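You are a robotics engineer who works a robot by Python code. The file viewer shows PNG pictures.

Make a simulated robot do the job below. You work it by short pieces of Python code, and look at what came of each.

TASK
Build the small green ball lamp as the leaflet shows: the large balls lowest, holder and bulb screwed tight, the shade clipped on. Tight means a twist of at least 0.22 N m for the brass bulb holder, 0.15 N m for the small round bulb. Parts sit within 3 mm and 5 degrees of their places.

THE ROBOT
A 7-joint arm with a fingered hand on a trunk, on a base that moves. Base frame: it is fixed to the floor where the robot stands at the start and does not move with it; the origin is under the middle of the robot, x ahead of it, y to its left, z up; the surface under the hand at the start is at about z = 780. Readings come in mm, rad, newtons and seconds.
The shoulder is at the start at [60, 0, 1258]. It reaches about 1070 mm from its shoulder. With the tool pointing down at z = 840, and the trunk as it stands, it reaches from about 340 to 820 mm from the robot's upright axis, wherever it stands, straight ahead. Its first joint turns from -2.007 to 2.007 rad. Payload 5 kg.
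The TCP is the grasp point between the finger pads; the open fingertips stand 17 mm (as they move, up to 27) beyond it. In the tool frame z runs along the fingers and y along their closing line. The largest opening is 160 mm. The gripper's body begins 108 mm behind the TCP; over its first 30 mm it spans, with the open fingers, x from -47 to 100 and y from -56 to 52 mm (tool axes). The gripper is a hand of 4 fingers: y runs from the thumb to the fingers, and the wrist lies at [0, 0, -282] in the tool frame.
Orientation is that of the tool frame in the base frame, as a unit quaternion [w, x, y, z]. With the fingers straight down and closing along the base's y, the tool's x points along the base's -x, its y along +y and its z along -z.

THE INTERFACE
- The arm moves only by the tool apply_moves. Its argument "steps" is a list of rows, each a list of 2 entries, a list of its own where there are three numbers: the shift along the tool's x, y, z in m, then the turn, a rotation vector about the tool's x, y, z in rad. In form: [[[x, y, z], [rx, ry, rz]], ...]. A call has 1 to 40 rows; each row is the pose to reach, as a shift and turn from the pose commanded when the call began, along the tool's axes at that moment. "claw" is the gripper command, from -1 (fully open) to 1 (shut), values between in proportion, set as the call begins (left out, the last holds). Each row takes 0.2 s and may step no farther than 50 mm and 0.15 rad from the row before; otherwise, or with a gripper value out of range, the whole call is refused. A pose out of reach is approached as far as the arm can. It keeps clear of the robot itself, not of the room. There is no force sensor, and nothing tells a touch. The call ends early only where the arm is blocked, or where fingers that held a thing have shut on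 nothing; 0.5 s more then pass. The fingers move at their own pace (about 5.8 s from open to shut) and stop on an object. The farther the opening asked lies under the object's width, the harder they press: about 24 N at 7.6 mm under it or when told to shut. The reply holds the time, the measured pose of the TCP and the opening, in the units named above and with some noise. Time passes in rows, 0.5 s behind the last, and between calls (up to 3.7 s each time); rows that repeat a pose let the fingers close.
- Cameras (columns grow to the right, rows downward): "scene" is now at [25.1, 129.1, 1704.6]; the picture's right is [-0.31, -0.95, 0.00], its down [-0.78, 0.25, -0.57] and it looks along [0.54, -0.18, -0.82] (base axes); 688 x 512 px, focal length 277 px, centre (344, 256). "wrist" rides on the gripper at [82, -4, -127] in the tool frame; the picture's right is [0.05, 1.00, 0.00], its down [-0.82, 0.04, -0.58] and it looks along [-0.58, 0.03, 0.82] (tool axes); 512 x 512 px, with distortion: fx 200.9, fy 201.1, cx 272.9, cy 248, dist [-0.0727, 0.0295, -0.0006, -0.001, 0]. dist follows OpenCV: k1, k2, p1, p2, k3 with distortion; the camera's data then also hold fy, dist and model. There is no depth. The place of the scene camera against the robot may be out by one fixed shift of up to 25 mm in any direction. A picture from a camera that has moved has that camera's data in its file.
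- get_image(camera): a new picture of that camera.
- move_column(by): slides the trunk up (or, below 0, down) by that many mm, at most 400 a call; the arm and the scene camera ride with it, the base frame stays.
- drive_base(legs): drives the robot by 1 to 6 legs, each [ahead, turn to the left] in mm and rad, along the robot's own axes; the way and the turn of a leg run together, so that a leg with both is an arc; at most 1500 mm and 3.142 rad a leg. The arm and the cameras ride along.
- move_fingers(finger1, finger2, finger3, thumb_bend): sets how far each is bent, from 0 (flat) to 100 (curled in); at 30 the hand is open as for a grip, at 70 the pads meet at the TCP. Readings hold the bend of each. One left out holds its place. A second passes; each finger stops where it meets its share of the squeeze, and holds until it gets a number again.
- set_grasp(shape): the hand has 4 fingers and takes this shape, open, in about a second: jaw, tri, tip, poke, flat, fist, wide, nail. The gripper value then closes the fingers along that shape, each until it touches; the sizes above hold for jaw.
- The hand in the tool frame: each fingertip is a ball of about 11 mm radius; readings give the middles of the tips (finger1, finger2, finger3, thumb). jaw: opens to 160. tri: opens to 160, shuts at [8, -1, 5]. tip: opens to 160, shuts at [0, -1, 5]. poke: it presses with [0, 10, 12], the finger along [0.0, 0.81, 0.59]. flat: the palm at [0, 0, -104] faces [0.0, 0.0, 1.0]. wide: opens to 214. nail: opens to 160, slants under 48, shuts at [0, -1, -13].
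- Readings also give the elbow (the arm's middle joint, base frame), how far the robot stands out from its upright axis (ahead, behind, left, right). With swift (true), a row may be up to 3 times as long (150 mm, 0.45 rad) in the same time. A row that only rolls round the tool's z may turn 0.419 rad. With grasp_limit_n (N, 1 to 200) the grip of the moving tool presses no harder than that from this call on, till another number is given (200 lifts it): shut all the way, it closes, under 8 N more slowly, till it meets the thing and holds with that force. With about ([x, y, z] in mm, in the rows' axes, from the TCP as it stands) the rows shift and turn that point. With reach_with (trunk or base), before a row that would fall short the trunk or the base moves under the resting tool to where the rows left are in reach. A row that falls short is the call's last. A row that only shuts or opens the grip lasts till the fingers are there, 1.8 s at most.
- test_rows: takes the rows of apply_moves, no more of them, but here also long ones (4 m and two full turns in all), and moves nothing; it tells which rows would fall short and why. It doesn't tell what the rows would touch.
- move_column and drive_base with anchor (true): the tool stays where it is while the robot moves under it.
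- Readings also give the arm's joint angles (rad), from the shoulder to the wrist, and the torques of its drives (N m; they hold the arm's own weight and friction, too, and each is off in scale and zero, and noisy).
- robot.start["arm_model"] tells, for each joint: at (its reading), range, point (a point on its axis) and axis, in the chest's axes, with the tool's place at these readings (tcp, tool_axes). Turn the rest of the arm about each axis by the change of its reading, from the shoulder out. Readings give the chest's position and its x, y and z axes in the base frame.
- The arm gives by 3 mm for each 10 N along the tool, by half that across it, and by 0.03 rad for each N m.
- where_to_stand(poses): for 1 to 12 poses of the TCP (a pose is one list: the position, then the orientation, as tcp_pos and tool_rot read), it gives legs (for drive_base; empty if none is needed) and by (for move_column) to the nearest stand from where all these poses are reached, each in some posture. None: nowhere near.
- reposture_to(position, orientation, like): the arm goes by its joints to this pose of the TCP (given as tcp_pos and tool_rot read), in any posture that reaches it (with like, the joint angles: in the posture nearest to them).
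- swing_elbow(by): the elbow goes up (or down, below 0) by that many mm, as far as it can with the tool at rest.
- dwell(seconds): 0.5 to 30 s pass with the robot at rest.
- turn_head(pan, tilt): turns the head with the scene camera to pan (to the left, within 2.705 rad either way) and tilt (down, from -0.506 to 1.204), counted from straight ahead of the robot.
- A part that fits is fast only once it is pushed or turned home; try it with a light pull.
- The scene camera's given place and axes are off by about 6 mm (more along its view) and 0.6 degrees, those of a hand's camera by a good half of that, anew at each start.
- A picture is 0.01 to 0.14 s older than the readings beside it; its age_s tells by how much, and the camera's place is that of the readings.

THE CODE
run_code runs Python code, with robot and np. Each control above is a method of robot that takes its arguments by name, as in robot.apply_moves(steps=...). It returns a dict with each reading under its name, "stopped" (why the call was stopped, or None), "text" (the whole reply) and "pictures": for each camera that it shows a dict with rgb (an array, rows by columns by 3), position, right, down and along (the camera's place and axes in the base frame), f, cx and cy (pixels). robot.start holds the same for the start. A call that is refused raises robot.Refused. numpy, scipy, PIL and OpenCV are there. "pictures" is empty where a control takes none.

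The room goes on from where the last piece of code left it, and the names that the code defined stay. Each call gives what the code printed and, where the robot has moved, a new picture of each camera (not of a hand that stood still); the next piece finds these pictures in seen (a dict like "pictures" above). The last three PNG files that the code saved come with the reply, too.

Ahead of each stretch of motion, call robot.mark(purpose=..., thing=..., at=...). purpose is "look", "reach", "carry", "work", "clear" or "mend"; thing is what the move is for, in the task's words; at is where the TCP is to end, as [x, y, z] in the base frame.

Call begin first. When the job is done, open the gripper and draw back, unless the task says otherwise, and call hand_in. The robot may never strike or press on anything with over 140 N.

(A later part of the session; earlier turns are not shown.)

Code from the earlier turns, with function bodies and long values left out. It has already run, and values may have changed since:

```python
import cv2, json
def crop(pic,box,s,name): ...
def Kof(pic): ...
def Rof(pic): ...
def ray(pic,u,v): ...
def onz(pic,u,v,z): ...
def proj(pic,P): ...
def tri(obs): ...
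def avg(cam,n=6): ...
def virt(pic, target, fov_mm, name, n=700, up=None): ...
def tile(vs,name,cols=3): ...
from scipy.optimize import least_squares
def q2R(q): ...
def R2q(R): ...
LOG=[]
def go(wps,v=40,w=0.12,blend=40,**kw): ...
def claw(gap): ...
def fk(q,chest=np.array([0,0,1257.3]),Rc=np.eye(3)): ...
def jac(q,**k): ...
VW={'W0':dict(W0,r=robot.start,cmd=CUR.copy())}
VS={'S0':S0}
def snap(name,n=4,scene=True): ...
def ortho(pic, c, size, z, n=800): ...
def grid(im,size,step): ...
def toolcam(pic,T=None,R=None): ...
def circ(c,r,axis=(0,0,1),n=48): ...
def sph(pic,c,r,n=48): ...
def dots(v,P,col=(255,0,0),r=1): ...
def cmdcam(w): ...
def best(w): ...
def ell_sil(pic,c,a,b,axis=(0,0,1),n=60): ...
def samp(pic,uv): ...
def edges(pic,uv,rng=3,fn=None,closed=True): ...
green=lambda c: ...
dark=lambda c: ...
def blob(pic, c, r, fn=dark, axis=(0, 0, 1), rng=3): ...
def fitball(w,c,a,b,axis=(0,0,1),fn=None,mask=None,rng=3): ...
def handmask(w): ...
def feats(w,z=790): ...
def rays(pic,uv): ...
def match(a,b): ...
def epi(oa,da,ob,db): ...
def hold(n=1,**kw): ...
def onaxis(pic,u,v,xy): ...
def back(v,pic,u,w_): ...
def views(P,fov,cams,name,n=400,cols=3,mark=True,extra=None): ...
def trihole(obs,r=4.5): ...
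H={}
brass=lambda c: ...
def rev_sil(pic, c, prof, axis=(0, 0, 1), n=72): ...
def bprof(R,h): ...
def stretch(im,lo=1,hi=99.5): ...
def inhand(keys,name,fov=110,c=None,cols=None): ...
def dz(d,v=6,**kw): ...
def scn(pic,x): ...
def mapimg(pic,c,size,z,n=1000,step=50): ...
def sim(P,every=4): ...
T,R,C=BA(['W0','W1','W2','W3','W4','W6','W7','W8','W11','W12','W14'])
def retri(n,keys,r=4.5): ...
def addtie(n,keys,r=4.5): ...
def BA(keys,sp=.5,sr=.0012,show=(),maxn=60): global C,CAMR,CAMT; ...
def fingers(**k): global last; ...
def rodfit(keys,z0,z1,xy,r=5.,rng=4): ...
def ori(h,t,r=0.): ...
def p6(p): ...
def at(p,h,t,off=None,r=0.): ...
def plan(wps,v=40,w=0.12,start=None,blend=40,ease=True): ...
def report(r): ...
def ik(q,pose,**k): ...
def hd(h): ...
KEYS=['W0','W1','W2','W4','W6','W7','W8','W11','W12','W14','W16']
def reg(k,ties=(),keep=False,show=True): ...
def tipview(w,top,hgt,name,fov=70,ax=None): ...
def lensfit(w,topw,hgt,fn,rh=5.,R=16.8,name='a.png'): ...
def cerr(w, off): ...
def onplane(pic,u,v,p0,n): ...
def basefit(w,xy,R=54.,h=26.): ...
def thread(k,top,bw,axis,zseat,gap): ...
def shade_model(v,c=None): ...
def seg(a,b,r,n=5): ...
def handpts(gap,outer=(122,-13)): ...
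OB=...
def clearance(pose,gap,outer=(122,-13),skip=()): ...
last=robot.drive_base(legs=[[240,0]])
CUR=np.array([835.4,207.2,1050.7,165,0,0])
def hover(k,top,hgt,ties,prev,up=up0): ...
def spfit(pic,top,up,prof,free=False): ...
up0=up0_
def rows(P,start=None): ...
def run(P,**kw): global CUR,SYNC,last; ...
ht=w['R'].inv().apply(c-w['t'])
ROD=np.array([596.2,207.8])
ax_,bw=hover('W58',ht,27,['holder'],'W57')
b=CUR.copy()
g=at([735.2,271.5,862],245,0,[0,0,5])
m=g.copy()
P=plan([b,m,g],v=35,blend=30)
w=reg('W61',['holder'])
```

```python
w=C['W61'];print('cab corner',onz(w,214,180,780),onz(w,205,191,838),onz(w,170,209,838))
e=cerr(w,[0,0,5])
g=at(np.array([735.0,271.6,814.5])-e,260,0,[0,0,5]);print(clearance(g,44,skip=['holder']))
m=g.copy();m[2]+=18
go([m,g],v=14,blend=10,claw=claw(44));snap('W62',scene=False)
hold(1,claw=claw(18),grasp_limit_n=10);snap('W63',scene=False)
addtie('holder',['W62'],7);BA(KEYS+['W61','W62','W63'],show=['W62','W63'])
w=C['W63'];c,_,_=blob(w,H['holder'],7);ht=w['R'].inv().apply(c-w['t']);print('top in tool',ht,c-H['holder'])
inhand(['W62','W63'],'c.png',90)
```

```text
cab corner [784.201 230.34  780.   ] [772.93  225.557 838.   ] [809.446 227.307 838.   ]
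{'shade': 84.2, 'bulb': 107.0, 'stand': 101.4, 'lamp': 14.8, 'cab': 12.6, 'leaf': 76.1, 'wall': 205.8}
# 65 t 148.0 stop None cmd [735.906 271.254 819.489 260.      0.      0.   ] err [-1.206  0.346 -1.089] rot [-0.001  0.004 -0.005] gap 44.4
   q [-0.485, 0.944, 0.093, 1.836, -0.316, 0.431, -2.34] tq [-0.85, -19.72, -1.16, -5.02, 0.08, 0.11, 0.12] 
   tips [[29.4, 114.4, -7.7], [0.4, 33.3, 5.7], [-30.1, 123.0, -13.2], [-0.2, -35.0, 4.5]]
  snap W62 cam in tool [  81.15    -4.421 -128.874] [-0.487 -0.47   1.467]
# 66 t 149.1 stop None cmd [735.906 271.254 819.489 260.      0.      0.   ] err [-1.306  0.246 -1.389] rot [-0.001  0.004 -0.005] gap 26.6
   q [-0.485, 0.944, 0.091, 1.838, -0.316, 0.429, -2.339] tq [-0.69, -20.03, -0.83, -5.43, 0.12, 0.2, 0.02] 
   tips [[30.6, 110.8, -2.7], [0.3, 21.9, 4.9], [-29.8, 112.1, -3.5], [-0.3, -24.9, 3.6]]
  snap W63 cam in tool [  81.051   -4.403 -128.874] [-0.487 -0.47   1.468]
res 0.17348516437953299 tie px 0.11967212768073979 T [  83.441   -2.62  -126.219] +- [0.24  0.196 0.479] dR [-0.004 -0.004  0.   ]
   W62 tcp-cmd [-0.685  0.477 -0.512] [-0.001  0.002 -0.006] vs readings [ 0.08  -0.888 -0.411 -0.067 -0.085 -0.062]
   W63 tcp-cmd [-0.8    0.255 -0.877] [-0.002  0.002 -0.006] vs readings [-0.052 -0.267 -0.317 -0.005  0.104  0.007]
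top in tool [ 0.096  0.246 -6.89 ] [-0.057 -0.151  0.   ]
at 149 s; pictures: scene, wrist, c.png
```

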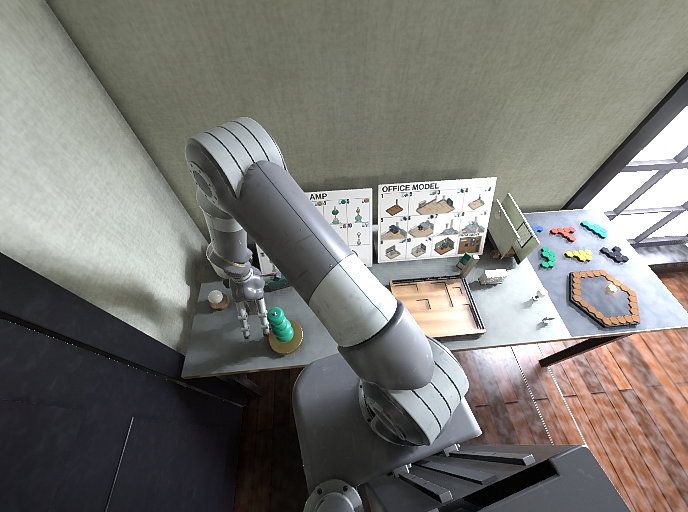

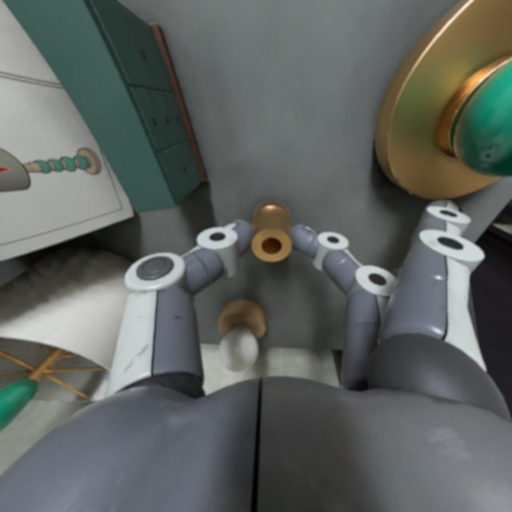

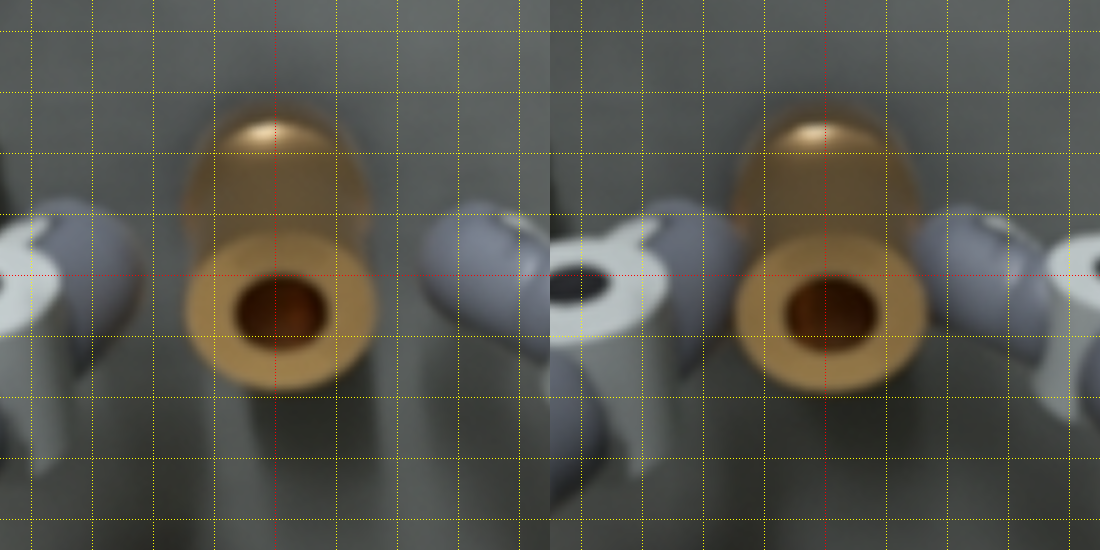

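```python
robot.mark(purpose='carry',thing='brass bulb holder',at=[596,208,1034])
ROD=np.array([596.3,207.7]);bt=ht+[0,0,46]
b=CUR.copy();b[2]=1062
P=plan([b,at(np.r_[ROD,1016],278,0,bt)],v=35,blend=35);sim(P)
t=robot.test_rows(steps=rows(P))['text'];print(t)
if t.startswith('every'):
    run(P);print(last['text']);snap('W64')
    for kk in('W63','W64'): print(kk,blob(toolcam(VW[kk]),ht,7,dark,up0))
    w=reg('W64',[]);x,n,e=basefit(w,ROD);bw=w['t']+w['R'].apply(bt);print(x,bw,x[:2]-bw[:2])
    inhand(['W63','W64'],'c.png',90,c=[0,0,20])
```

```text
[735.906 271.254 831.061 260.      0.      0.   ] [-0.478  0.915  0.098  1.85  -0.32   0.446 -2.352] 0.0
[735.906 271.254 958.35  260.      0.      0.   ] [-0.436  0.642  0.151  1.918 -0.339  0.688 -2.455] 0.0
[ 691.226  250.922 1059.791  265.77     0.       0.   ] [-0.385  0.361  0.216  2.054 -0.338  0.858 -2.623] 0.0
[ 596.53   207.829 1055.11   278.       0.       0.   ] [-0.342  0.165  0.287  2.362 -0.267  0.723 -2.779] 0.0
every row is in reach
fingertips at the last pose, as now bent (base frame): [[491.0, 163.0, 1058.0], [574.0, 204.0, 1050.0], [480.0, 222.0, 1059.0], [620.0, 211.0, 1051.0]]
# 67 t 152.1 stop None cmd [ 596.53   207.829 1055.11   278.       0.       0.   ] err [-0.03   0.371 -0.11 ] rot [-0.002  0.001  0.   ] gap 26.5
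   q [-0.34, 0.166, 0.29, 2.361, -0.269, 0.724, -2.775] tq [-0.29, -10.21, -0.87, -7.67, 0.11, 0.08, 0.09] 
   tips [[30.1, 103.6, 1.1], [0.3, 21.9, 4.9], [-29.8, 102.2, 2.1], [-0.3, -24.9, 3.6]]
t: 152.1
tcp_pos: [596.5, 208.2, 1055.0]
tool_rot: [0.001, 0.755, -0.656, 0.0]
finger_gap: 26.5
shape: tip
bend: [17.0, 65.0, 19.0, 63.0]
fingertips: [[30.1, 103.6, 1.1], [0.3, 21.9, 4.9], [-29.8, 102.2, 2.1], [-0.3, -24.9, 3.6]]
joint angles: [-0.34, 0.166, 0.29, 2.361, -0.269, 0.724, -2.775]
joint torques: [-0.29, -10.21, -0.87, -7.67, 0.11, 0.08, 0.09]
elbow: [393.1, 48.1, 1637.3]
joints allow a turn about the tool's z of: [6.283, -0.873]
trunk travel left (down, up): [-867.0, 123.0]
robot x, y, heading: [242.8, 2.7, -0.004]
stands out: [436.0, 302.0, 345.0, 345.0]
chest position: [239.6, 0.4, 1257.4]
chest axes: [[1.0, -0.0016, -0.0003], [0.0016, 1.0, -0.0003], [0.0003, 0.0003, 1.0]]
head pan, tilt: [-0.312, 0.965]
  snap W64 cam in tool [  80.644   -2.598 -126.698] [-0.489 -0.468  1.47 ]
W63 (array([ 0.104,  0.24 , -6.89 ]), np.float64(7.086322938755584), np.float64(0.002914352224089814))
W64 (array([ 0.092,  0.398, -6.89 ]), np.float64(7.279930109708652), np.float64(0.08950616531490974))
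res 0.16929094241158663 tie px 0.10220675874612914 T [  83.669   -2.773 -126.604] +- [0.255 0.217 0.5  ] dR [-0.004 -0.004  0.   ]
   W64 tcp-cmd [-0.53   0.448 -0.077] [-0.001 -0.001 -0.002] vs readings [ 1.014 -0.794  0.508  0.181 -0.971 -0.161]
[595.379 207.204  54.577] [ 595.794  208.106 1015.923] [-0.415 -0.902]
at 152 s; pictures: scene, wrist, c.png
```

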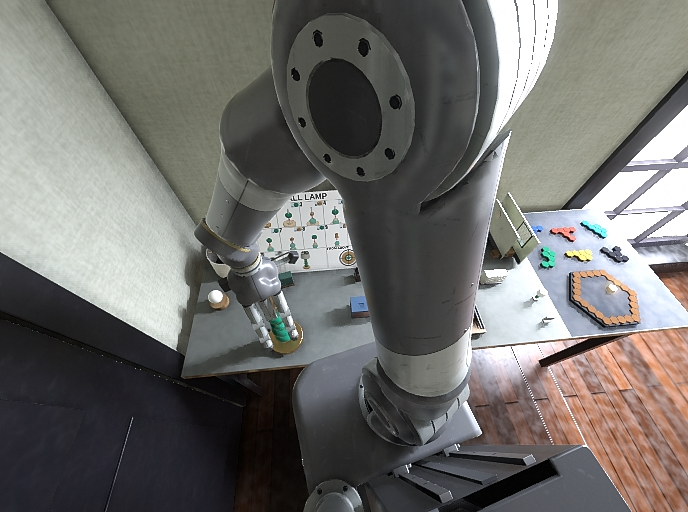

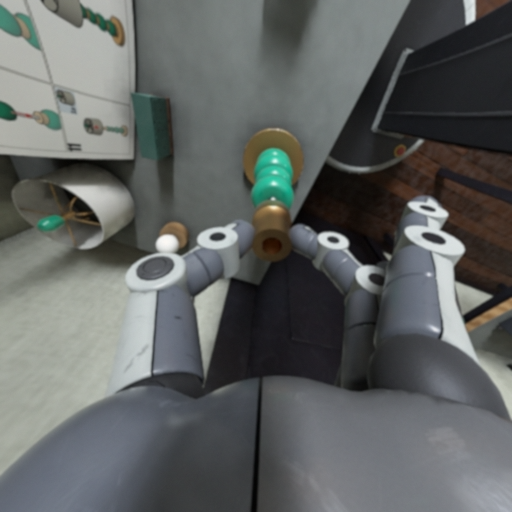

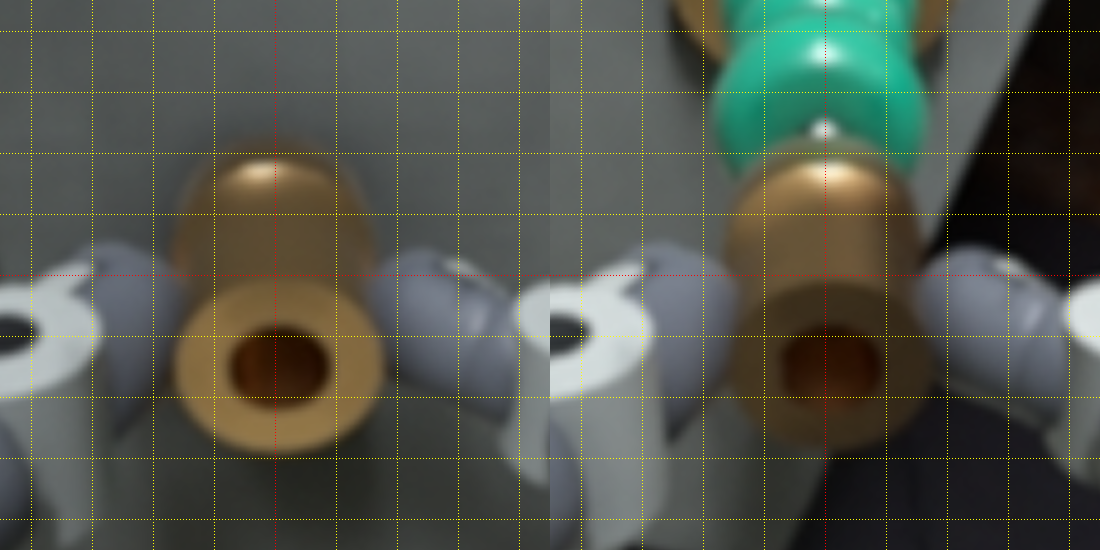

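```python
def wrench(r,ref):
    J=jac(r['joint angles'],chest=np.array(r['chest position']));d=np.array(r['joint torques'])-ref
    sg=np.array([.6,.55,.45,.45,.1,.1,.07]);a=J[2]/sg
    return -(a@(d/sg))/(a@a)
def state(k,ref,top,rh=7):
    w=best(VW[k]);c,r_,e=blob(toolcam(VW[k]),top,rh,dark,up0)
    print('   >>',k,'z-cmd %.2f'%(w['t'][2]-CUR[2]),'xy',w['t'][:2]-CUR[:2],'Fz %.1f'%wrench(last,ref),'tq7',last['joint torques'][6],'hole',c-top,round(r_,2))
    return w['t'][2]-CUR[2],wrench(last,ref),c
A=CUR.copy();A[:2]+=[0.1,-0.6];A[2]-=17
go([A],v=8);snap('W65',scene=False);ref=(np.array(last['joint torques'])+np.array(LOG[-2]['r']['joint torques']))/2+[0,-.3,0,.15,0,0,0]
z0,_,_=state('W65',ref,ht)
for i in range(6):
    A=CUR.copy();A[2]-=4 if i==0 else 2.5;run(np.array([A]));k='W66_%d'%i;snap(k,scene=False);dzz,F,c=state(k,ref,ht)
    if F>3.5 or dzz>1.3 or np.linalg.norm(c-ht)>.8:break
print('bottom cmd z',CUR[2]-39.1)
inhand(['W65',k],'c.png',90,c=[0,0,20])
```

```text
# 68 t 153.4 stop None cmd [ 596.63   207.229 1038.11   278.       0.       0.   ] err [-0.93  -0.129  0.29 ] rot [-0.006  0.002 -0.002] gap 26.5
   q [-0.347, 0.208, 0.284, 2.368, -0.279, 0.672, -2.738] tq [-0.3, -10.5, -0.79, -6.7, 0.22, 0.11, 0.01] 
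   tips [[29.9, 104.4, 1.3], [0.3, 21.9, 4.9], [-29.8, 102.2, 2.1], [-0.3, -24.9, 3.6]]
  snap W65 cam in tool [  81.432   -4.592 -126.174] [-0.492 -0.469  1.469]
   >> W65 z-cmd 0.01 xy [-1.029  0.572] Fz 0.8 tq7 0.01 hole [-0.075 -0.036  0.   ] 7.34
# 69 t 153.9 stop None cmd [ 596.63   207.229 1034.11   278.       0.       0.   ] err [-0.73   0.171 -0.81 ] rot [-0.003  0.003 -0.002] gap 26.5
   q [-0.349, 0.218, 0.283, 2.37, -0.283, 0.66, -2.73] tq [-1.17, -11.46, -0.79, -6.58, 0.18, 0.2, 0.02] 
   tips [[29.9, 104.4, 1.3], [0.3, 21.9, 4.9], [-29.8, 102.2, 2.1], [-0.3, -24.9, 3.6]]
  snap W66_0 cam in tool [  81.432   -4.263 -126.8  ] [-0.491 -0.467  1.467]
   >> W66_0 z-cmd -0.59 xy [-1.086  0.666] Fz -0.6 tq7 0.02 hole [-0.011 -0.041  0.   ] 7.29
# 70 t 154.4 stop None cmd [ 596.63   207.229 1031.61   278.       0.       0.   ] err [-0.13  -0.529 -0.81 ] rot [-0.003  0.003 -0.002] gap 26.5
   q [-0.349, 0.223, 0.281, 2.372, -0.284, 0.653, -2.723] tq [-1.04, -11.04, -1.35, -6.58, 0.07, 0.18, -0.04] 
   tips [[29.9, 104.4, 1.3], [0.3, 21.9, 4.9], [-29.8, 102.2, 2.1], [-0.3, -24.9, 3.6]]
  snap W66_1 cam in tool [  80.127   -2.825 -127.999] [-0.491 -0.466  1.468]
   >> W66_1 z-cmd -0.13 xy [-1.237  0.239] Fz 0.2 tq7 -0.04 hole [-0.093 -0.044  0.   ] 7.3
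# 71 t 154.9 stop None cmd [ 596.63   207.229 1029.11   278.       0.       0.   ] err [-1.03  -0.129 -0.41 ] rot [-0.003  0.003 -0.002] gap 26.5
   q [-0.351, 0.229, 0.281, 2.372, -0.286, 0.644, -2.717] tq [-0.89, -10.93, -1.59, -7.08, 0.11, 0.02, 0.21] 
   tips [[29.9, 104.4, 1.3], [0.3, 21.9, 4.9], [-29.8, 102.2, 2.1], [-0.3, -24.9, 3.6]]
  snap W66_2 cam in tool [  80.599   -4.778 -128.304] [-0.49  -0.466  1.468]
   >> W66_2 z-cmd 0.39 xy [-1.06   0.777] Fz -0.4 tq7 0.21 hole [-0.098 -0.023  0.   ] 7.35
# 72 t 155.5 stop None cmd [ 596.63   207.229 1026.61   278.       0.       0.   ] err [-0.53   0.271  1.49 ] rot [-0.004  0.001 -0.002] gap 26.6
   q [-0.353, 0.234, 0.279, 2.374, -0.286, 0.637, -2.712] tq [0.06, -10.23, -0.73, -6.11, 0.02, 0.37, -0.02] 
   tips [[29.9, 104.4, 1.3], [0.3, 21.9, 4.9], [-29.8, 102.2, 2.1], [-0.3, -24.9, 3.6]]
  snap W66_3 cam in tool [  80.788   -5.654 -127.877] [-0.493 -0.469  1.468]
   >> W66_3 z-cmd 1.75 xy [-0.737  0.995] Fz 2.3 tq7 -0.02 hole [-0.637 -0.023  0.   ] 7.35
bottom cmd z 987.5101463638258
at 156 s; pictures: scene, wrist, c.png
```

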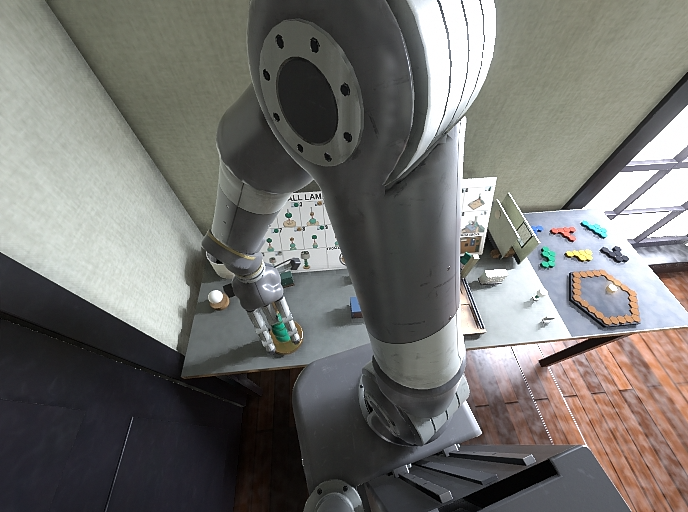

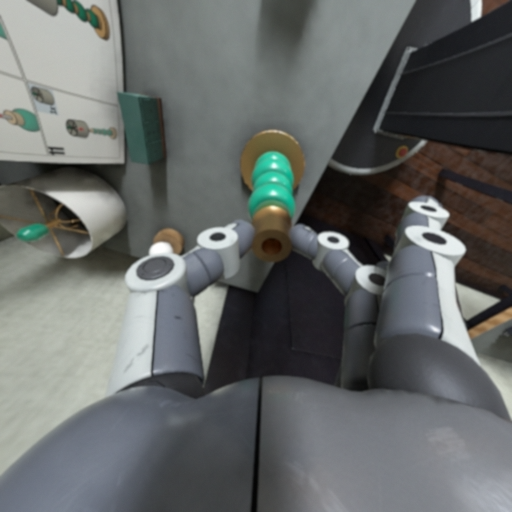

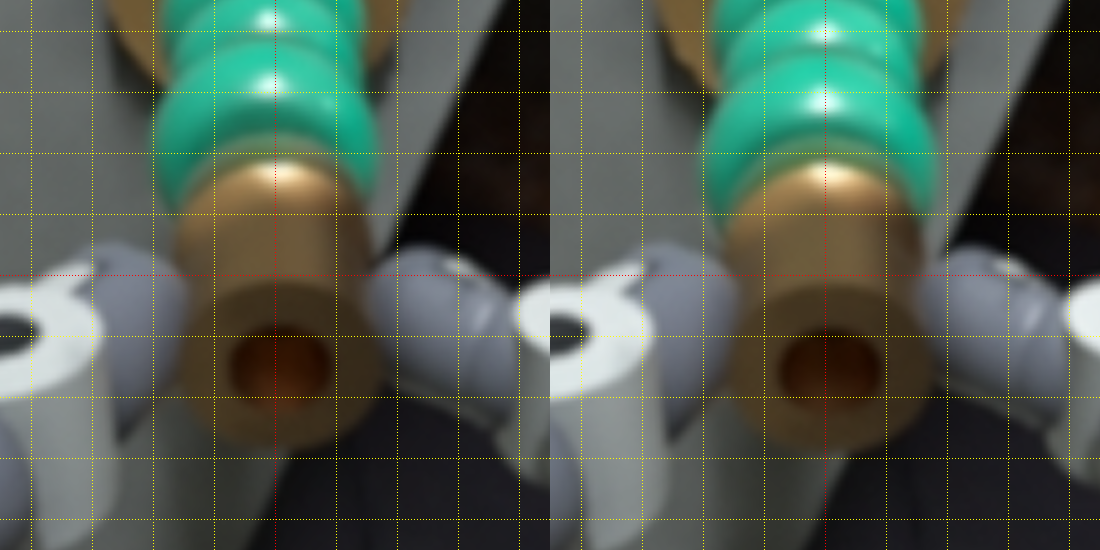

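```python
robot.mark(purpose='work',thing='brass bulb holder',at=[596,208,1020])
def turn(deg,down=0,w=.14,dxy=(0,0),**kw):
    B=CUR.copy();B[3]-=deg;B[2]-=down;B[:2]+=dxy;return run(plan([B],w=w),**kw)
try: turn(160,1.0,w=.3,dxy=(.5,0))
except robot.Refused as ex:
    print('refused',ex);turn(160,1.0,dxy=(.5,0))
snap('W67');state('W67',ref,ht)
inhand(['W66_3','W67'],'c.png',110,c=[0,0,20])
```

```text
# 73 t 158.3 stop None cmd [ 597.13   207.229 1025.61   118.       0.       0.   ] err [-1.43   0.571  0.89 ] rot [ 0.004 -0.005 -0.005] gap 26.5
   q [-0.831, 0.23, -0.23, 2.379, -0.056, 0.621, -0.129] tq [-0.3, -9.71, -2.53, -5.5, -0.13, 0.06, 0.17] 
   tips [[29.4, 105.1, 0.3], [0.3, 21.9, 4.9], [-29.8, 102.2, 2.1], [0.6, -24.2, 2.6]]
  snap W67 cam in tool [  82.934   -3.826 -127.311] [-0.49  -0.468  1.464]
   >> W67 z-cmd 1.50 xy [-1.284  0.409] Fz 4.0 tq7 0.17 hole [-0.979  0.286  0.   ] 7.12
at 158 s; pictures: scene, wrist, c.png
```

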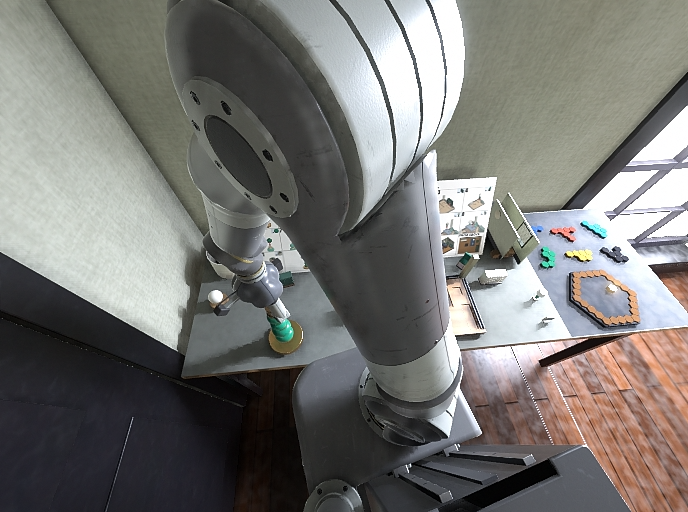

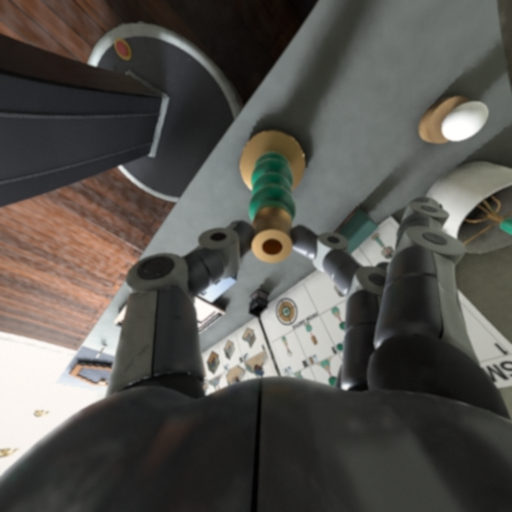

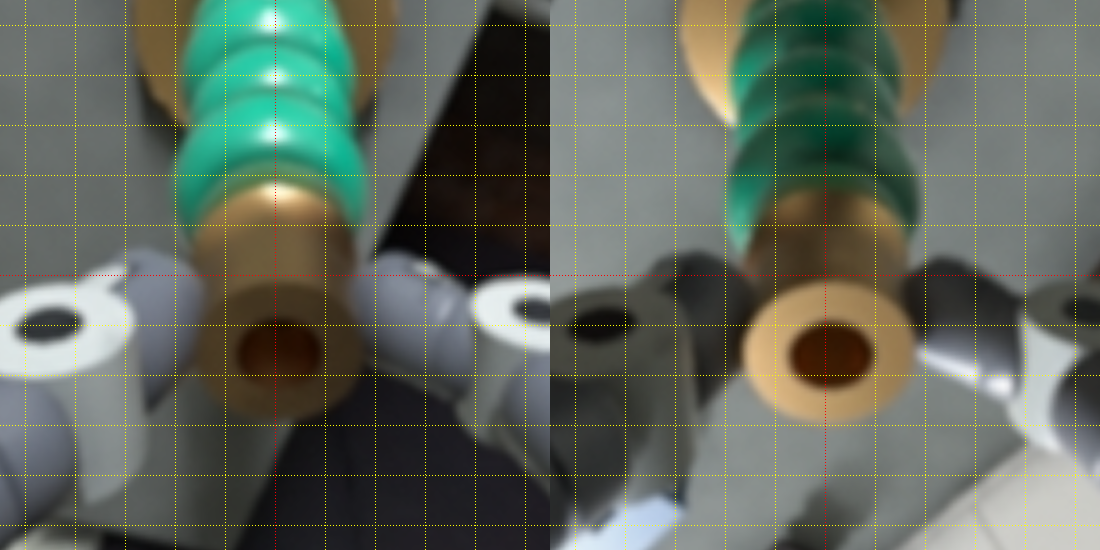

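```python
print([l for l in last['text'].split('\n') if 'allow' in l])
B=CUR.copy();B[3]-=190;print(robot.test_rows(steps=rows(plan([B],w=.38)))['text'])
turn(190,0.6,w=.38,dxy=(.3,0));print([l for l in last['text'].split('\n') if 'allow' in l])
snap('W68');state('W68',ref,ht)
def ztop(k,z,rh=7):
    w=best(VW[k]);c,r_,e=blob(w,[*ROD,z],rh,dark);p=onaxis(w,*proj(w,c)[0],ROD);x,n,_=basefit(w,ROD)
    p2=onaxis(w,*proj(w,c)[0],x[:2])
    print('   top',k,p,'base',x,'top by base',p2[2].round(2),'r',round(r_,2));return p[2]
for k in('W66_3','W67','W68'): ztop(k,1034)
inhand(['W67','W68'],'c.png',110,c=[0,0,20])
```

```text
["joints allow a turn about the tool's z of: [5.061, -3.665]"]
every row is in reach
fingertips at the last pose, as now bent (base frame): [[506.0, 146.0, 1025.0], [575.0, 200.0, 1020.0], [490.0, 204.0, 1023.0], [619.0, 214.0, 1022.0]]
# 74 t 160.8 stop None cmd [ 597.43   207.229 1025.01   -72.       0.       0.   ] err [-1.33  -0.329  1.29 ] rot [ 0.004 -0.001 -0.006] gap 26.5
   q [-1.543, 0.403, -1.018, 2.379, 0.421, 0.731, 2.691] tq [-0.13, -8.65, -4.31, -6.55, 0.01, 0.05, 0.17] 
   tips [[29.4, 105.1, 0.3], [0.3, 21.9, 4.9], [-29.8, 102.2, 2.1], [0.6, -24.2, 2.6]]
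["joints allow a turn about the tool's z of: [1.745, -6.283]"]
  snap W68 cam in tool [  80.243   -4.673 -126.011] [-0.49  -0.466  1.467]
   >> W68 z-cmd 1.17 xy [-1.278  0.113] Fz 0.1 tq7 0.17 hole [-1.408 -0.02   0.   ] 7.46
   top W66_3 [ 595.816  207.615 1036.889] base [595.866 207.69   54.609] top by base 1036.8 r 7.42
   top W67 [ 596.329  207.717 1035.032] base [596.475 207.656  54.773] top by base 1034.85 r 7.12
   top W68 [ 595.87   207.548 1034.437] base [595.956 208.037  54.828] top by base 1033.83 r 7.4
at 161 s; pictures: scene, wrist, c.png
```

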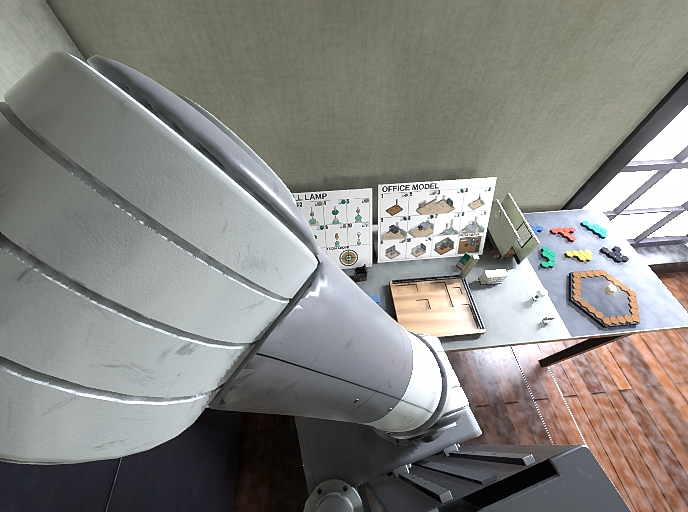

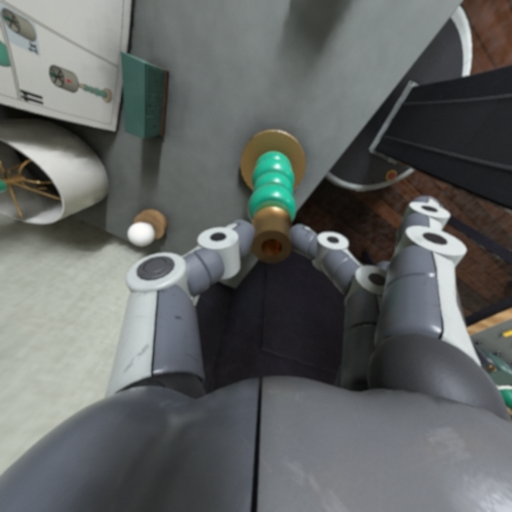

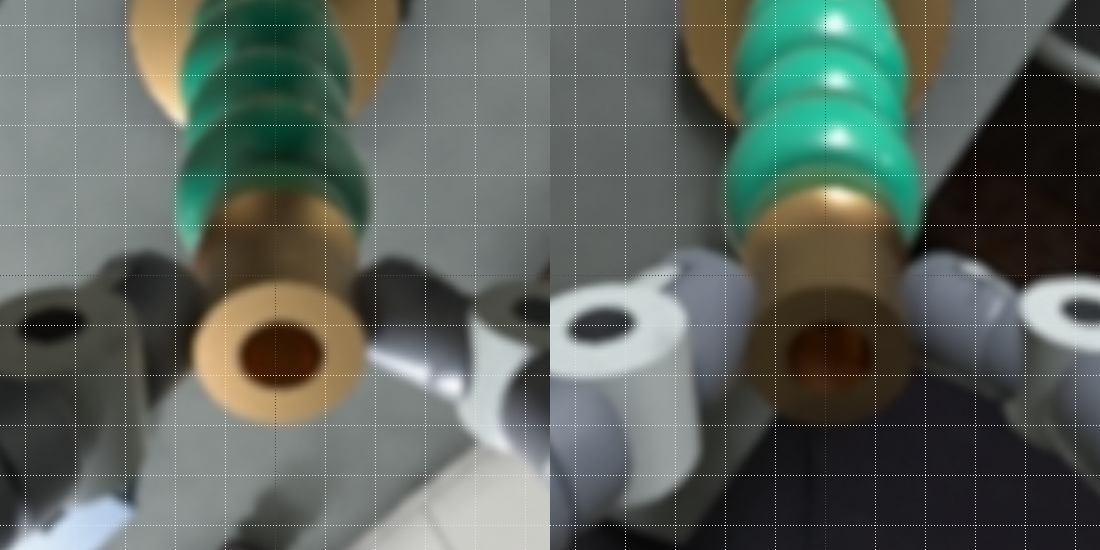

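```python
def regrip(deg,gap,shut,F,z=None):
    B=CUR.copy();B[3]+=deg
    if z is not None:B[2]=z
    run(np.vstack([[CUR]*2,plan([B],w=.4)]),claw=claw(gap))
regrip(350,42,18,10,z=1026.5);snap('W69');zt=ztop('W69',1034);ref=np.array(last['joint torques'])
inhand(['W68','W69'],'c.png',110,c=[0,0,20]);crop(VS['W69'],(235,260,335,360),8,'a.png')
```

```text
# 75 t 166.0 stop None cmd [ 597.43   207.229 1026.5    278.       0.       0.   ] err [-1.03  -0.129 -1.4  ] rot [0.001 0.002 0.   ] gap 42.4
   q [-0.367, 0.237, 0.26, 2.375, -0.276, 0.627, -2.726] tq [-1.33, -11.08, -1.14, -7.2, 0.04, 0.2, -0.04] 
   tips [[29.8, 124.2, -15.3], [-0.1, 31.2, 5.5], [-29.7, 125.0, -15.1], [-0.7, -33.2, 4.0]]
  snap W69 cam in tool [  82.575   -3.815 -127.23 ] [-0.489 -0.464  1.467]
   top W69 [ 595.988  207.644 1034.444] base [596.114 207.496  54.577] top by base 1034.68 r 7.32
at 166 s; pictures: scene, wrist, c.png, a.png
```

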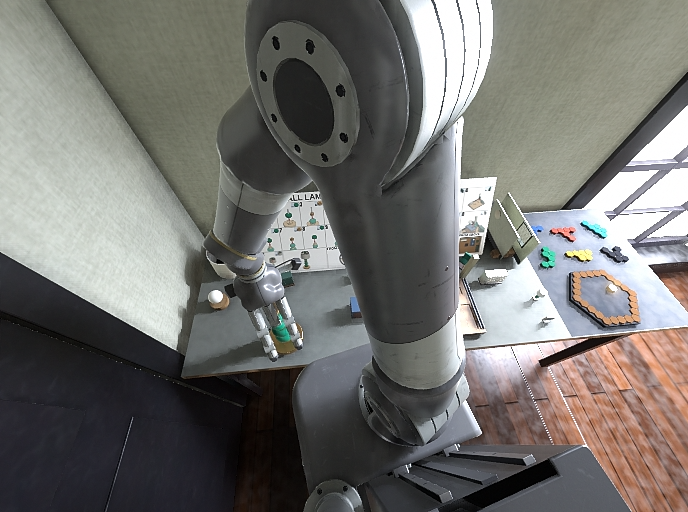

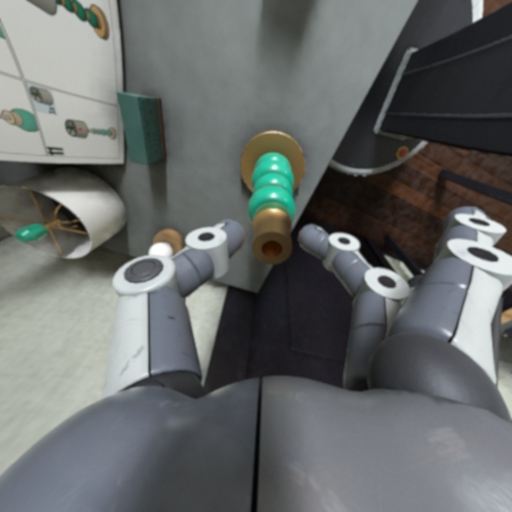

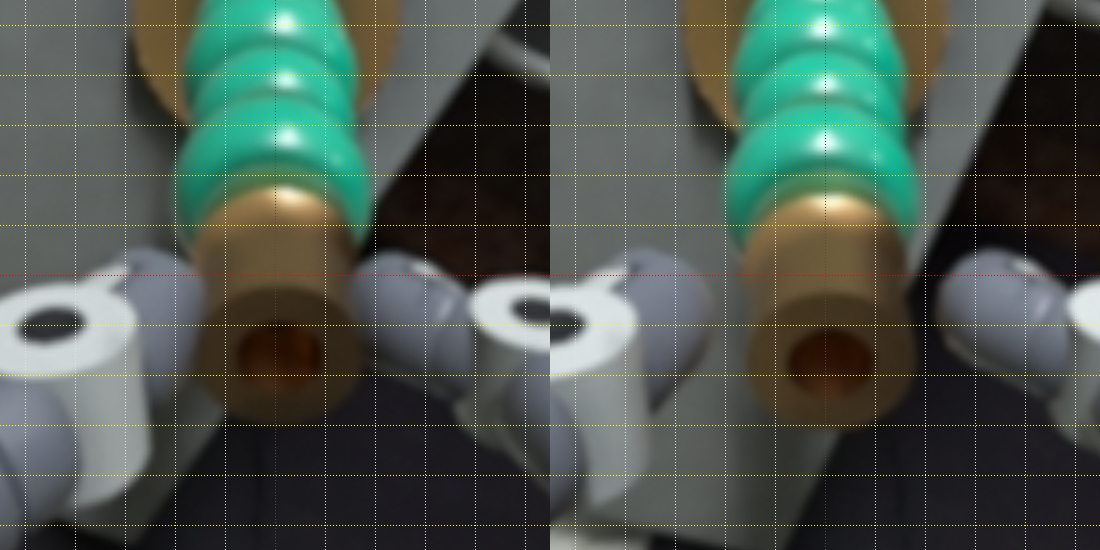

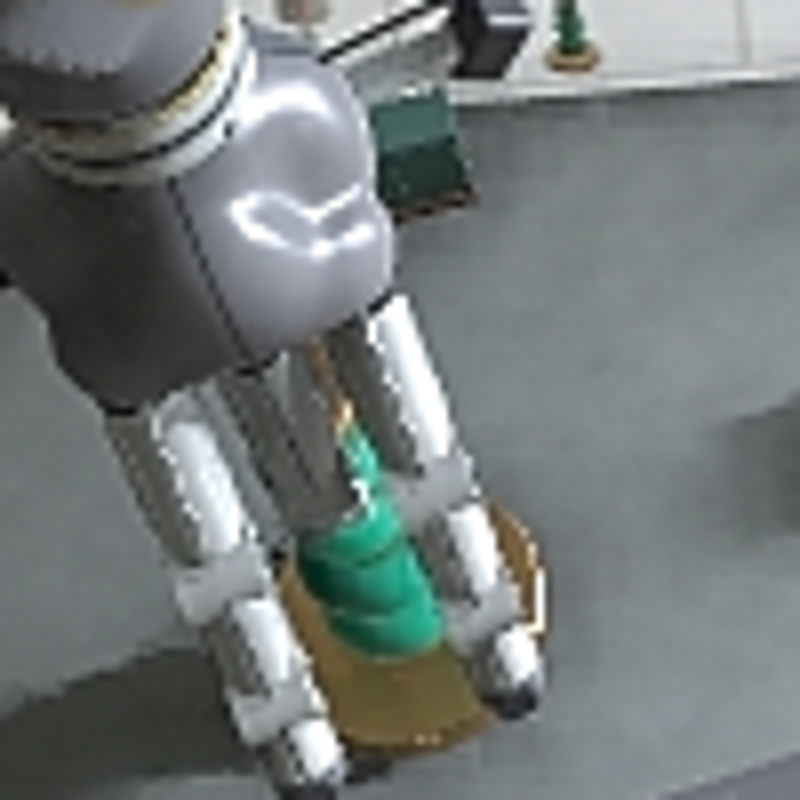

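```python
hold(1,claw=claw(18),grasp_limit_n=8)
turn(350,2.2,w=.4);snap('W70',scene=False);state('W70',ref,ht);ztop('W70',1032)
inhand(['W69','W70'],'c.png',110,c=[0,0,20])
```

```text
# 76 t 167.1 stop None cmd [ 597.43   207.229 1026.5    278.       0.       0.   ] err [-1.43  -0.129 -1.8  ] rot [ 0.001  0.002 -0.005] gap 25.5
   q [-0.368, 0.237, 0.258, 2.377, -0.274, 0.625, -2.721] tq [-0.49, -11.29, -0.53, -7.0, 0.01, -0.14, 0.04] 
   tips [[30.1, 112.6, -6.0], [0.5, 21.7, 6.0], [-30.2, 113.0, -4.9], [0.5, -25.2, 3.1]]
# 77 t 171.1 stop None cmd [ 597.43   207.229 1024.3    -72.       0.       0.   ] err [-0.93  -0.229 -1.6  ] rot [ 0.001  0.002 -0.003] gap 25.9
   q [-1.545, 0.412, -1.021, 2.379, 0.429, 0.733, 2.679] tq [-0.6, -9.95, -4.12, -6.27, 0.27, -0.01, -0.01] 
   tips [[30.0, 95.3, 3.4], [0.5, 21.7, 6.0], [-30.8, 95.3, 4.3], [0.6, -24.7, 4.4]]
  snap W70 cam in tool [  81.281   -3.699 -127.436] [-0.49  -0.468  1.464]
   >> W70 z-cmd -1.35 xy [-1.288 -0.042] Fz 0.2 tq7 -0.01 hole [-2.596 -0.244  0.   ] 7.48
   top W70 [ 596.088  207.624 1032.699] base [595.988 207.584  54.553] top by base 1032.7 r 7.35
at 171 s; pictures: scene, wrist, c.png
```

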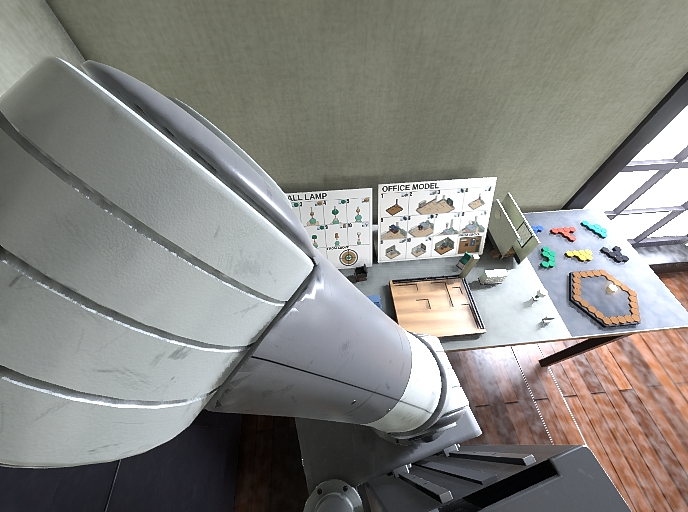

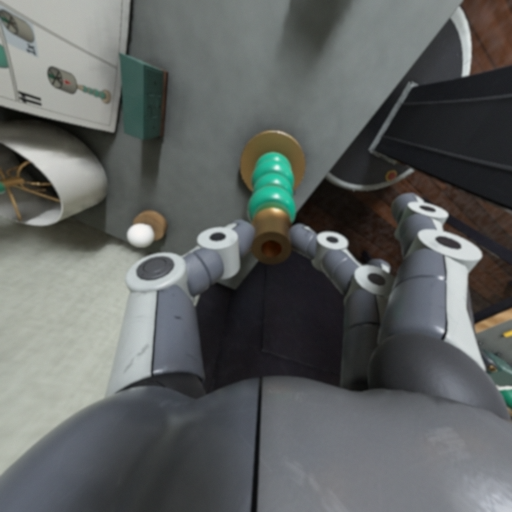

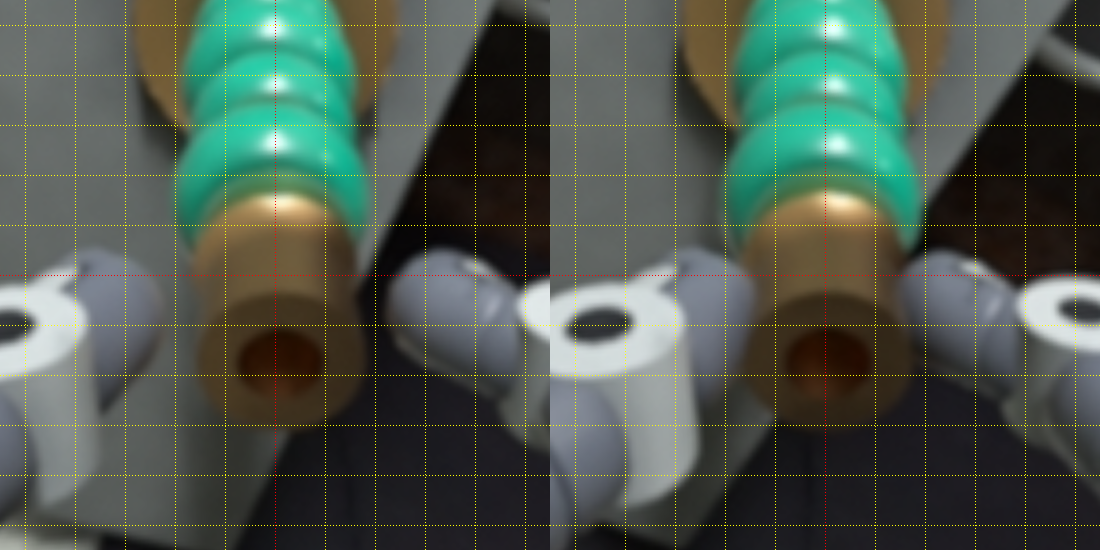

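```python
regrip(350,42,18,8,z=CUR[2]+.5)
hold(1,claw=claw(18),grasp_limit_n=8)
turn(350,2.0,w=.4);snap('W71',scene=False);state('W71',ref,ht-[0,0,3]);ztop('W71',1030.5)
inhand(['W70','W71'],'c.png',110,c=[0,0,20])
```

```text
# 78 t 176.4 stop None cmd [ 597.43   207.229 1024.8    278.       0.       0.   ] err [-1.13  -0.529  0.9  ] rot [0.001 0.002 0.002] gap 42.4
   q [-0.318, 0.243, 0.314, 2.377, -0.302, 0.623, -2.702] tq [-1.02, -11.7, -1.2, -6.12, 0.11, 0.09, -0.02] 
   tips [[30.1, 124.4, -15.5], [0.1, 31.8, 6.3], [-30.4, 123.5, -12.8], [0.4, -32.6, 4.6]]
# 79 t 177.5 stop None cmd [ 597.43   207.229 1024.8    278.       0.       0.   ] err [-1.03  -0.629  0.7  ] rot [ 0.002 -0.001 -0.002] gap 27.2
   q [-0.319, 0.243, 0.312, 2.377, -0.3, 0.623, -2.698] tq [-0.9, -11.05, -1.17, -6.75, 0.09, 0.1, 0.11] 
   tips [[30.5, 111.4, -4.5], [0.1, 22.4, 6.4], [-29.9, 111.5, -2.8], [-0.3, -25.2, 3.3]]
# 80 t 181.5 stop None cmd [ 597.43   207.229 1022.8    -72.       0.       0.   ] err [-1.83   0.471  0.3  ] rot [ 0.004 -0.001 -0.009] gap 25.8
   q [-1.527, 0.403, -1.002, 2.381, 0.424, 0.724, 2.695] tq [-1.34, -8.51, -4.08, -5.41, 0.17, 0.03, 0.09] 
   tips [[30.2, 93.8, 5.4], [-0.1, 22.4, 6.1], [-30.5, 94.4, 5.2], [-0.3, -25.2, 3.3]]
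  snap W71 cam in tool [  81.851   -4.073 -127.419] [-0.491 -0.469  1.468]
   >> W71 z-cmd 0.31 xy [-1.865  0.384] Fz 4.7 tq7 0.09 hole [ 0.351 -0.363  0.   ] 7.24
   top W71 [ 595.707  207.495 1032.514] base [595.832 208.43   54.75 ] top by base 1031.35 r 7.41
at 181 s; pictures: scene, wrist, c.png
```

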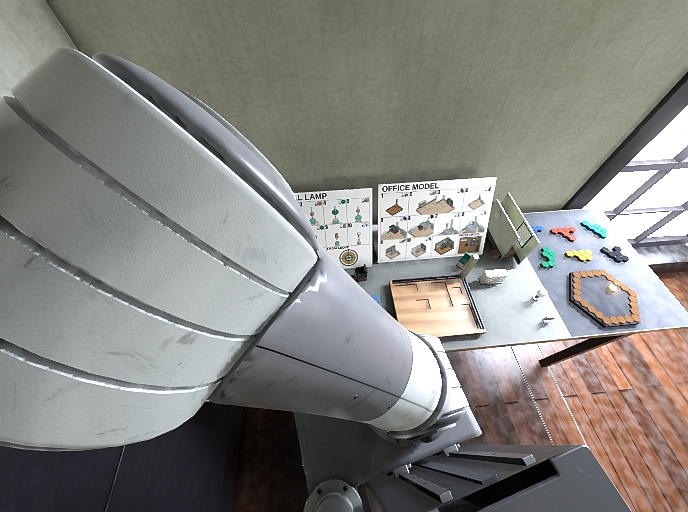

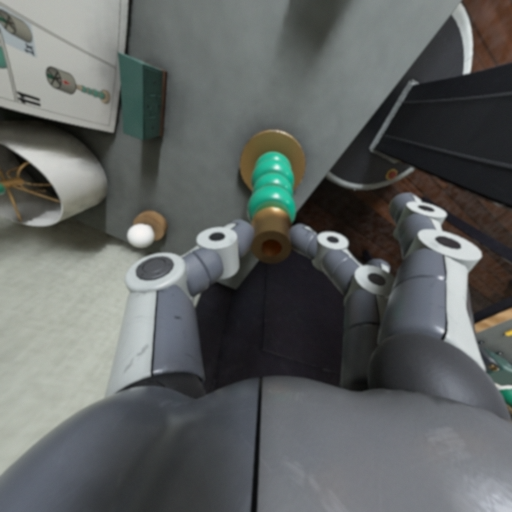

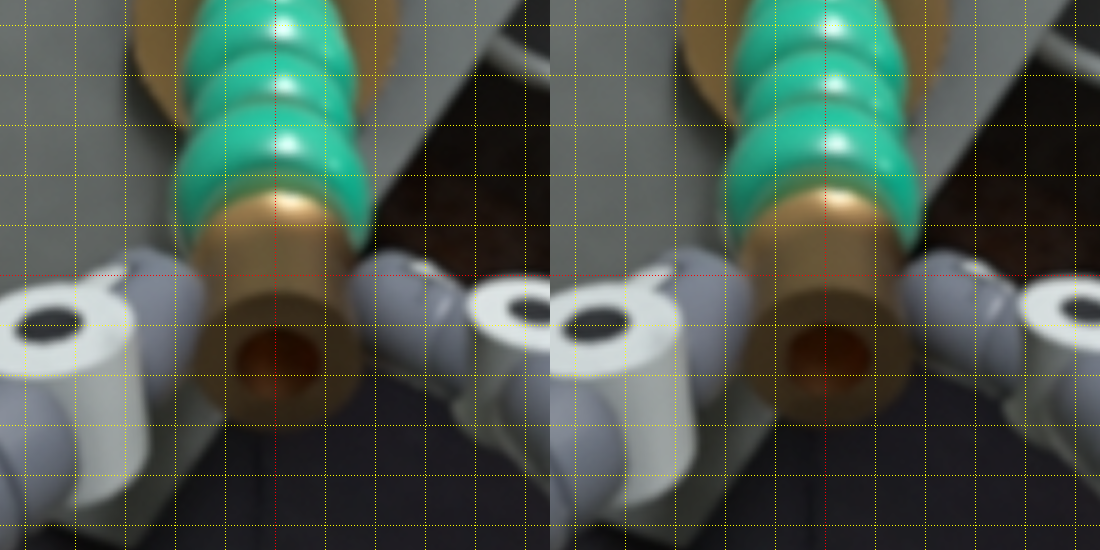

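```python
U_,W_=hd(-12.16),hd(77.84)
def cast(w,uv):
    D=rays(w,uv)@Rof(w).T;o=w['position'];out=[]
    for d in D:
        c=[]
        if d[2]<0:
            s=(779.3-o[2])/d[2];p=o+s*d
            if p@U_>449 and p@W_<657:c.append(s)
            c.append(-o[2]/d[2])
        if d@W_>0:c.append((690-o@W_)/(d@W_))
        n=U_-[0,0,.587];s=(782-.587*780-o@n)/(d@n);p=o+s*d
        if s>0 and p@W_<430 and 779<p[2]<1040:c.append(s)
        for zc,a,b in((828.5,28.5,19),(877.5,28.5,19),(924,23.5,16),(967,23.5,16),(795,56,14)):
            S=np.array([a,a,b]);oo=(o-[*ROD,zc])/S;dd=d/S;A=dd@dd;B=oo@dd;q=B*B-A*(oo@oo-1)
            if q>0:c.append((-B-np.sqrt(q))/A)
        out.append(o+min([x for x in c if x>0]+[1500])*d)
    return np.array(out)
def relpose(ka,kb,wa=None,ymax=198):
    wa=best(VW[ka]) if wa is None else wa
    g=[cv2.cvtColor(VW[k]['rgb'],cv2.COLOR_RGB2GRAY).astype(float) for k in(ka,kb)];g[1]*=g[0].mean()/g[1].mean();g=[np.clip(x,0,255).astype(np.uint8) for x in g]
    m=handmask(wa);m[ymax:285,225:320]=0;m=cv2.erode(m,np.ones((9,9)))
    p=cv2.goodFeaturesToTrack(g[0],300,.003,5,mask=m);q,st_,er=cv2.calcOpticalFlowPyrLK(g[0],g[1],p,None,winSize=(9,9),maxLevel=1,criteria=(3,50,.001))
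    ok=(st_[:,0]>0)&(er[:,0]<4);p=p[ok,0]+.5;q=q[ok,0]+.5;X=cast(wa,p)
    s=least_squares(lambda x:(proj(scn(wa,x*[1,1,1,.001,.001,.001]),X)-q).ravel(),np.zeros(6),loss='cauchy',f_scale=.1)
    return dict(scn(wa,s.x*[1,1,1,.001,.001,.001]),rgb=VW[kb]['rgb']),s.x,np.median(abs(s.fun))
def patch(ka,kb,box):
    g=[VW[k]['rgb'][box[1]:box[3],box[0]:box[2],1].astype(np.float32) for k in(ka,kb)]
    return cv2.findTransformECC(g[0],g[1],np.eye(2,3,dtype=np.float32),cv2.MOTION_TRANSLATION,(3,100,1e-6),None,1)[1][:,2]
def advance(ka,kb,ztop_,half=11,ymax=198):
    wa=best(VW[ka]);wb,x,e=relpose(ka,kb,ymax=ymax);u=proj(wa,[*ROD,ztop_])[0];i=u.round().astype(int)
    d=patch(ka,kb,(i[0]-half,i[1]-half,i[0]+half,i[1]+half))
    pa=onaxis(wa,*u,ROD);pb=onaxis(wb,*(u+d),ROD);print(ka,kb,'cam',x,round(e,3),'moved',pb-pa);return pb[2]-pa[2]
advance('W66_3','W69',1036);advance('W68','W70',1034);advance('W70','W71',1032.6);
```

```text
W66_3 W69 cam [ 0.637 -1.349 -2.503  1.643 -0.669  3.033] 0.174 moved [ 0.126  0.022 -1.056]
W68 W70 cam [-0.15  -0.418 -2.099 -2.248  0.353 -2.062] 0.219 moved [-0.124 -0.043 -1.337]
W70 W71 cam [-0.239 -0.372 -1.085  2.963  1.297 -4.188] 0.16 moved [-0.071 -0.025 -1.813]
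at 181 s; pictures: none, as the robot has not moved
```

```python
def stroke(k,prev,zt,F=8,gap=42,shut=18,down=1.6,deg=350):
    regrip(deg,gap,shut,F)
    hold(1,claw=claw(shut),grasp_limit_n=F)
    turn(deg,down,w=.4);snap(k,scene=False)
stroke('W72','W71',1031);state('W72',ref,ht-[0,0,3]);ztop('W72',1029.5);advance('W71','W72',1031.3)
inhand(['W71','W72'],'c.png',110,c=[0,0,20])
```

```text
# 81 t 186.8 stop None cmd [ 597.43   207.229 1022.8    278.       0.       0.   ] err [-1.13   0.071  0.   ] rot [-0.001 -0.002  0.   ] gap 43.3
   q [-0.33, 0.248, 0.302, 2.381, -0.304, 0.611, -2.691] tq [-1.18, -11.41, -1.09, -6.76, -0.08, 0.15, 0.0] 
   tips [[30.3, 125.7, -14.9], [0.3, 30.6, 6.0], [-30.0, 125.2, -15.0], [0.7, -33.0, 3.7]]
# 82 t 187.9 stop None cmd [ 597.43   207.229 1022.8    278.       0.       0.   ] err [-1.23   0.371  0.5  ] rot [-0.001 -0.002  0.   ] gap 26.3
   q [-0.33, 0.246, 0.302, 2.379, -0.304, 0.614, -2.69] tq [-0.68, -12.18, -1.99, -6.98, 0.03, 0.11, -0.07] 
   tips [[30.4, 113.2, -4.5], [-0.4, 21.4, 5.7], [-29.3, 112.3, -5.1], [-0.7, -25.2, 4.0]]
# 83 t 192.1 stop None cmd [ 597.43   207.229 1021.2    -72.       0.       0.   ] err [-2.13   0.171  0.4  ] rot [ 0.004 -0.001 -0.003] gap 25.3
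   q [-1.534, 0.417, -1.009, 2.379, 0.445, 0.728, 2.67] tq [0.19, -8.56, -4.83, -6.2, 0.27, 0.14, 0.05] 
   tips [[30.6, 95.1, 4.9], [-0.4, 21.4, 5.7], [-30.0, 95.1, 5.0], [-0.7, -25.2, 4.0]]
  snap W72 cam in tool [  80.083   -5.554 -126.808] [-0.492 -0.464  1.469]
   >> W72 z-cmd 0.42 xy [-1.675  1.076] Fz 1.7 tq7 0.05 hole [ 0.237 -0.25   0.   ] 7.27
   top W72 [ 595.981  207.586 1032.028] base [595.77  208.839  54.863] top by base 1030.29 r 7.4
W71 W72 cam [-0.293  0.556 -2.032 -1.06  -0.038 -3.464] 0.203 moved [-0.023 -0.008 -1.317]
at 192 s; pictures: scene, wrist, c.png
```

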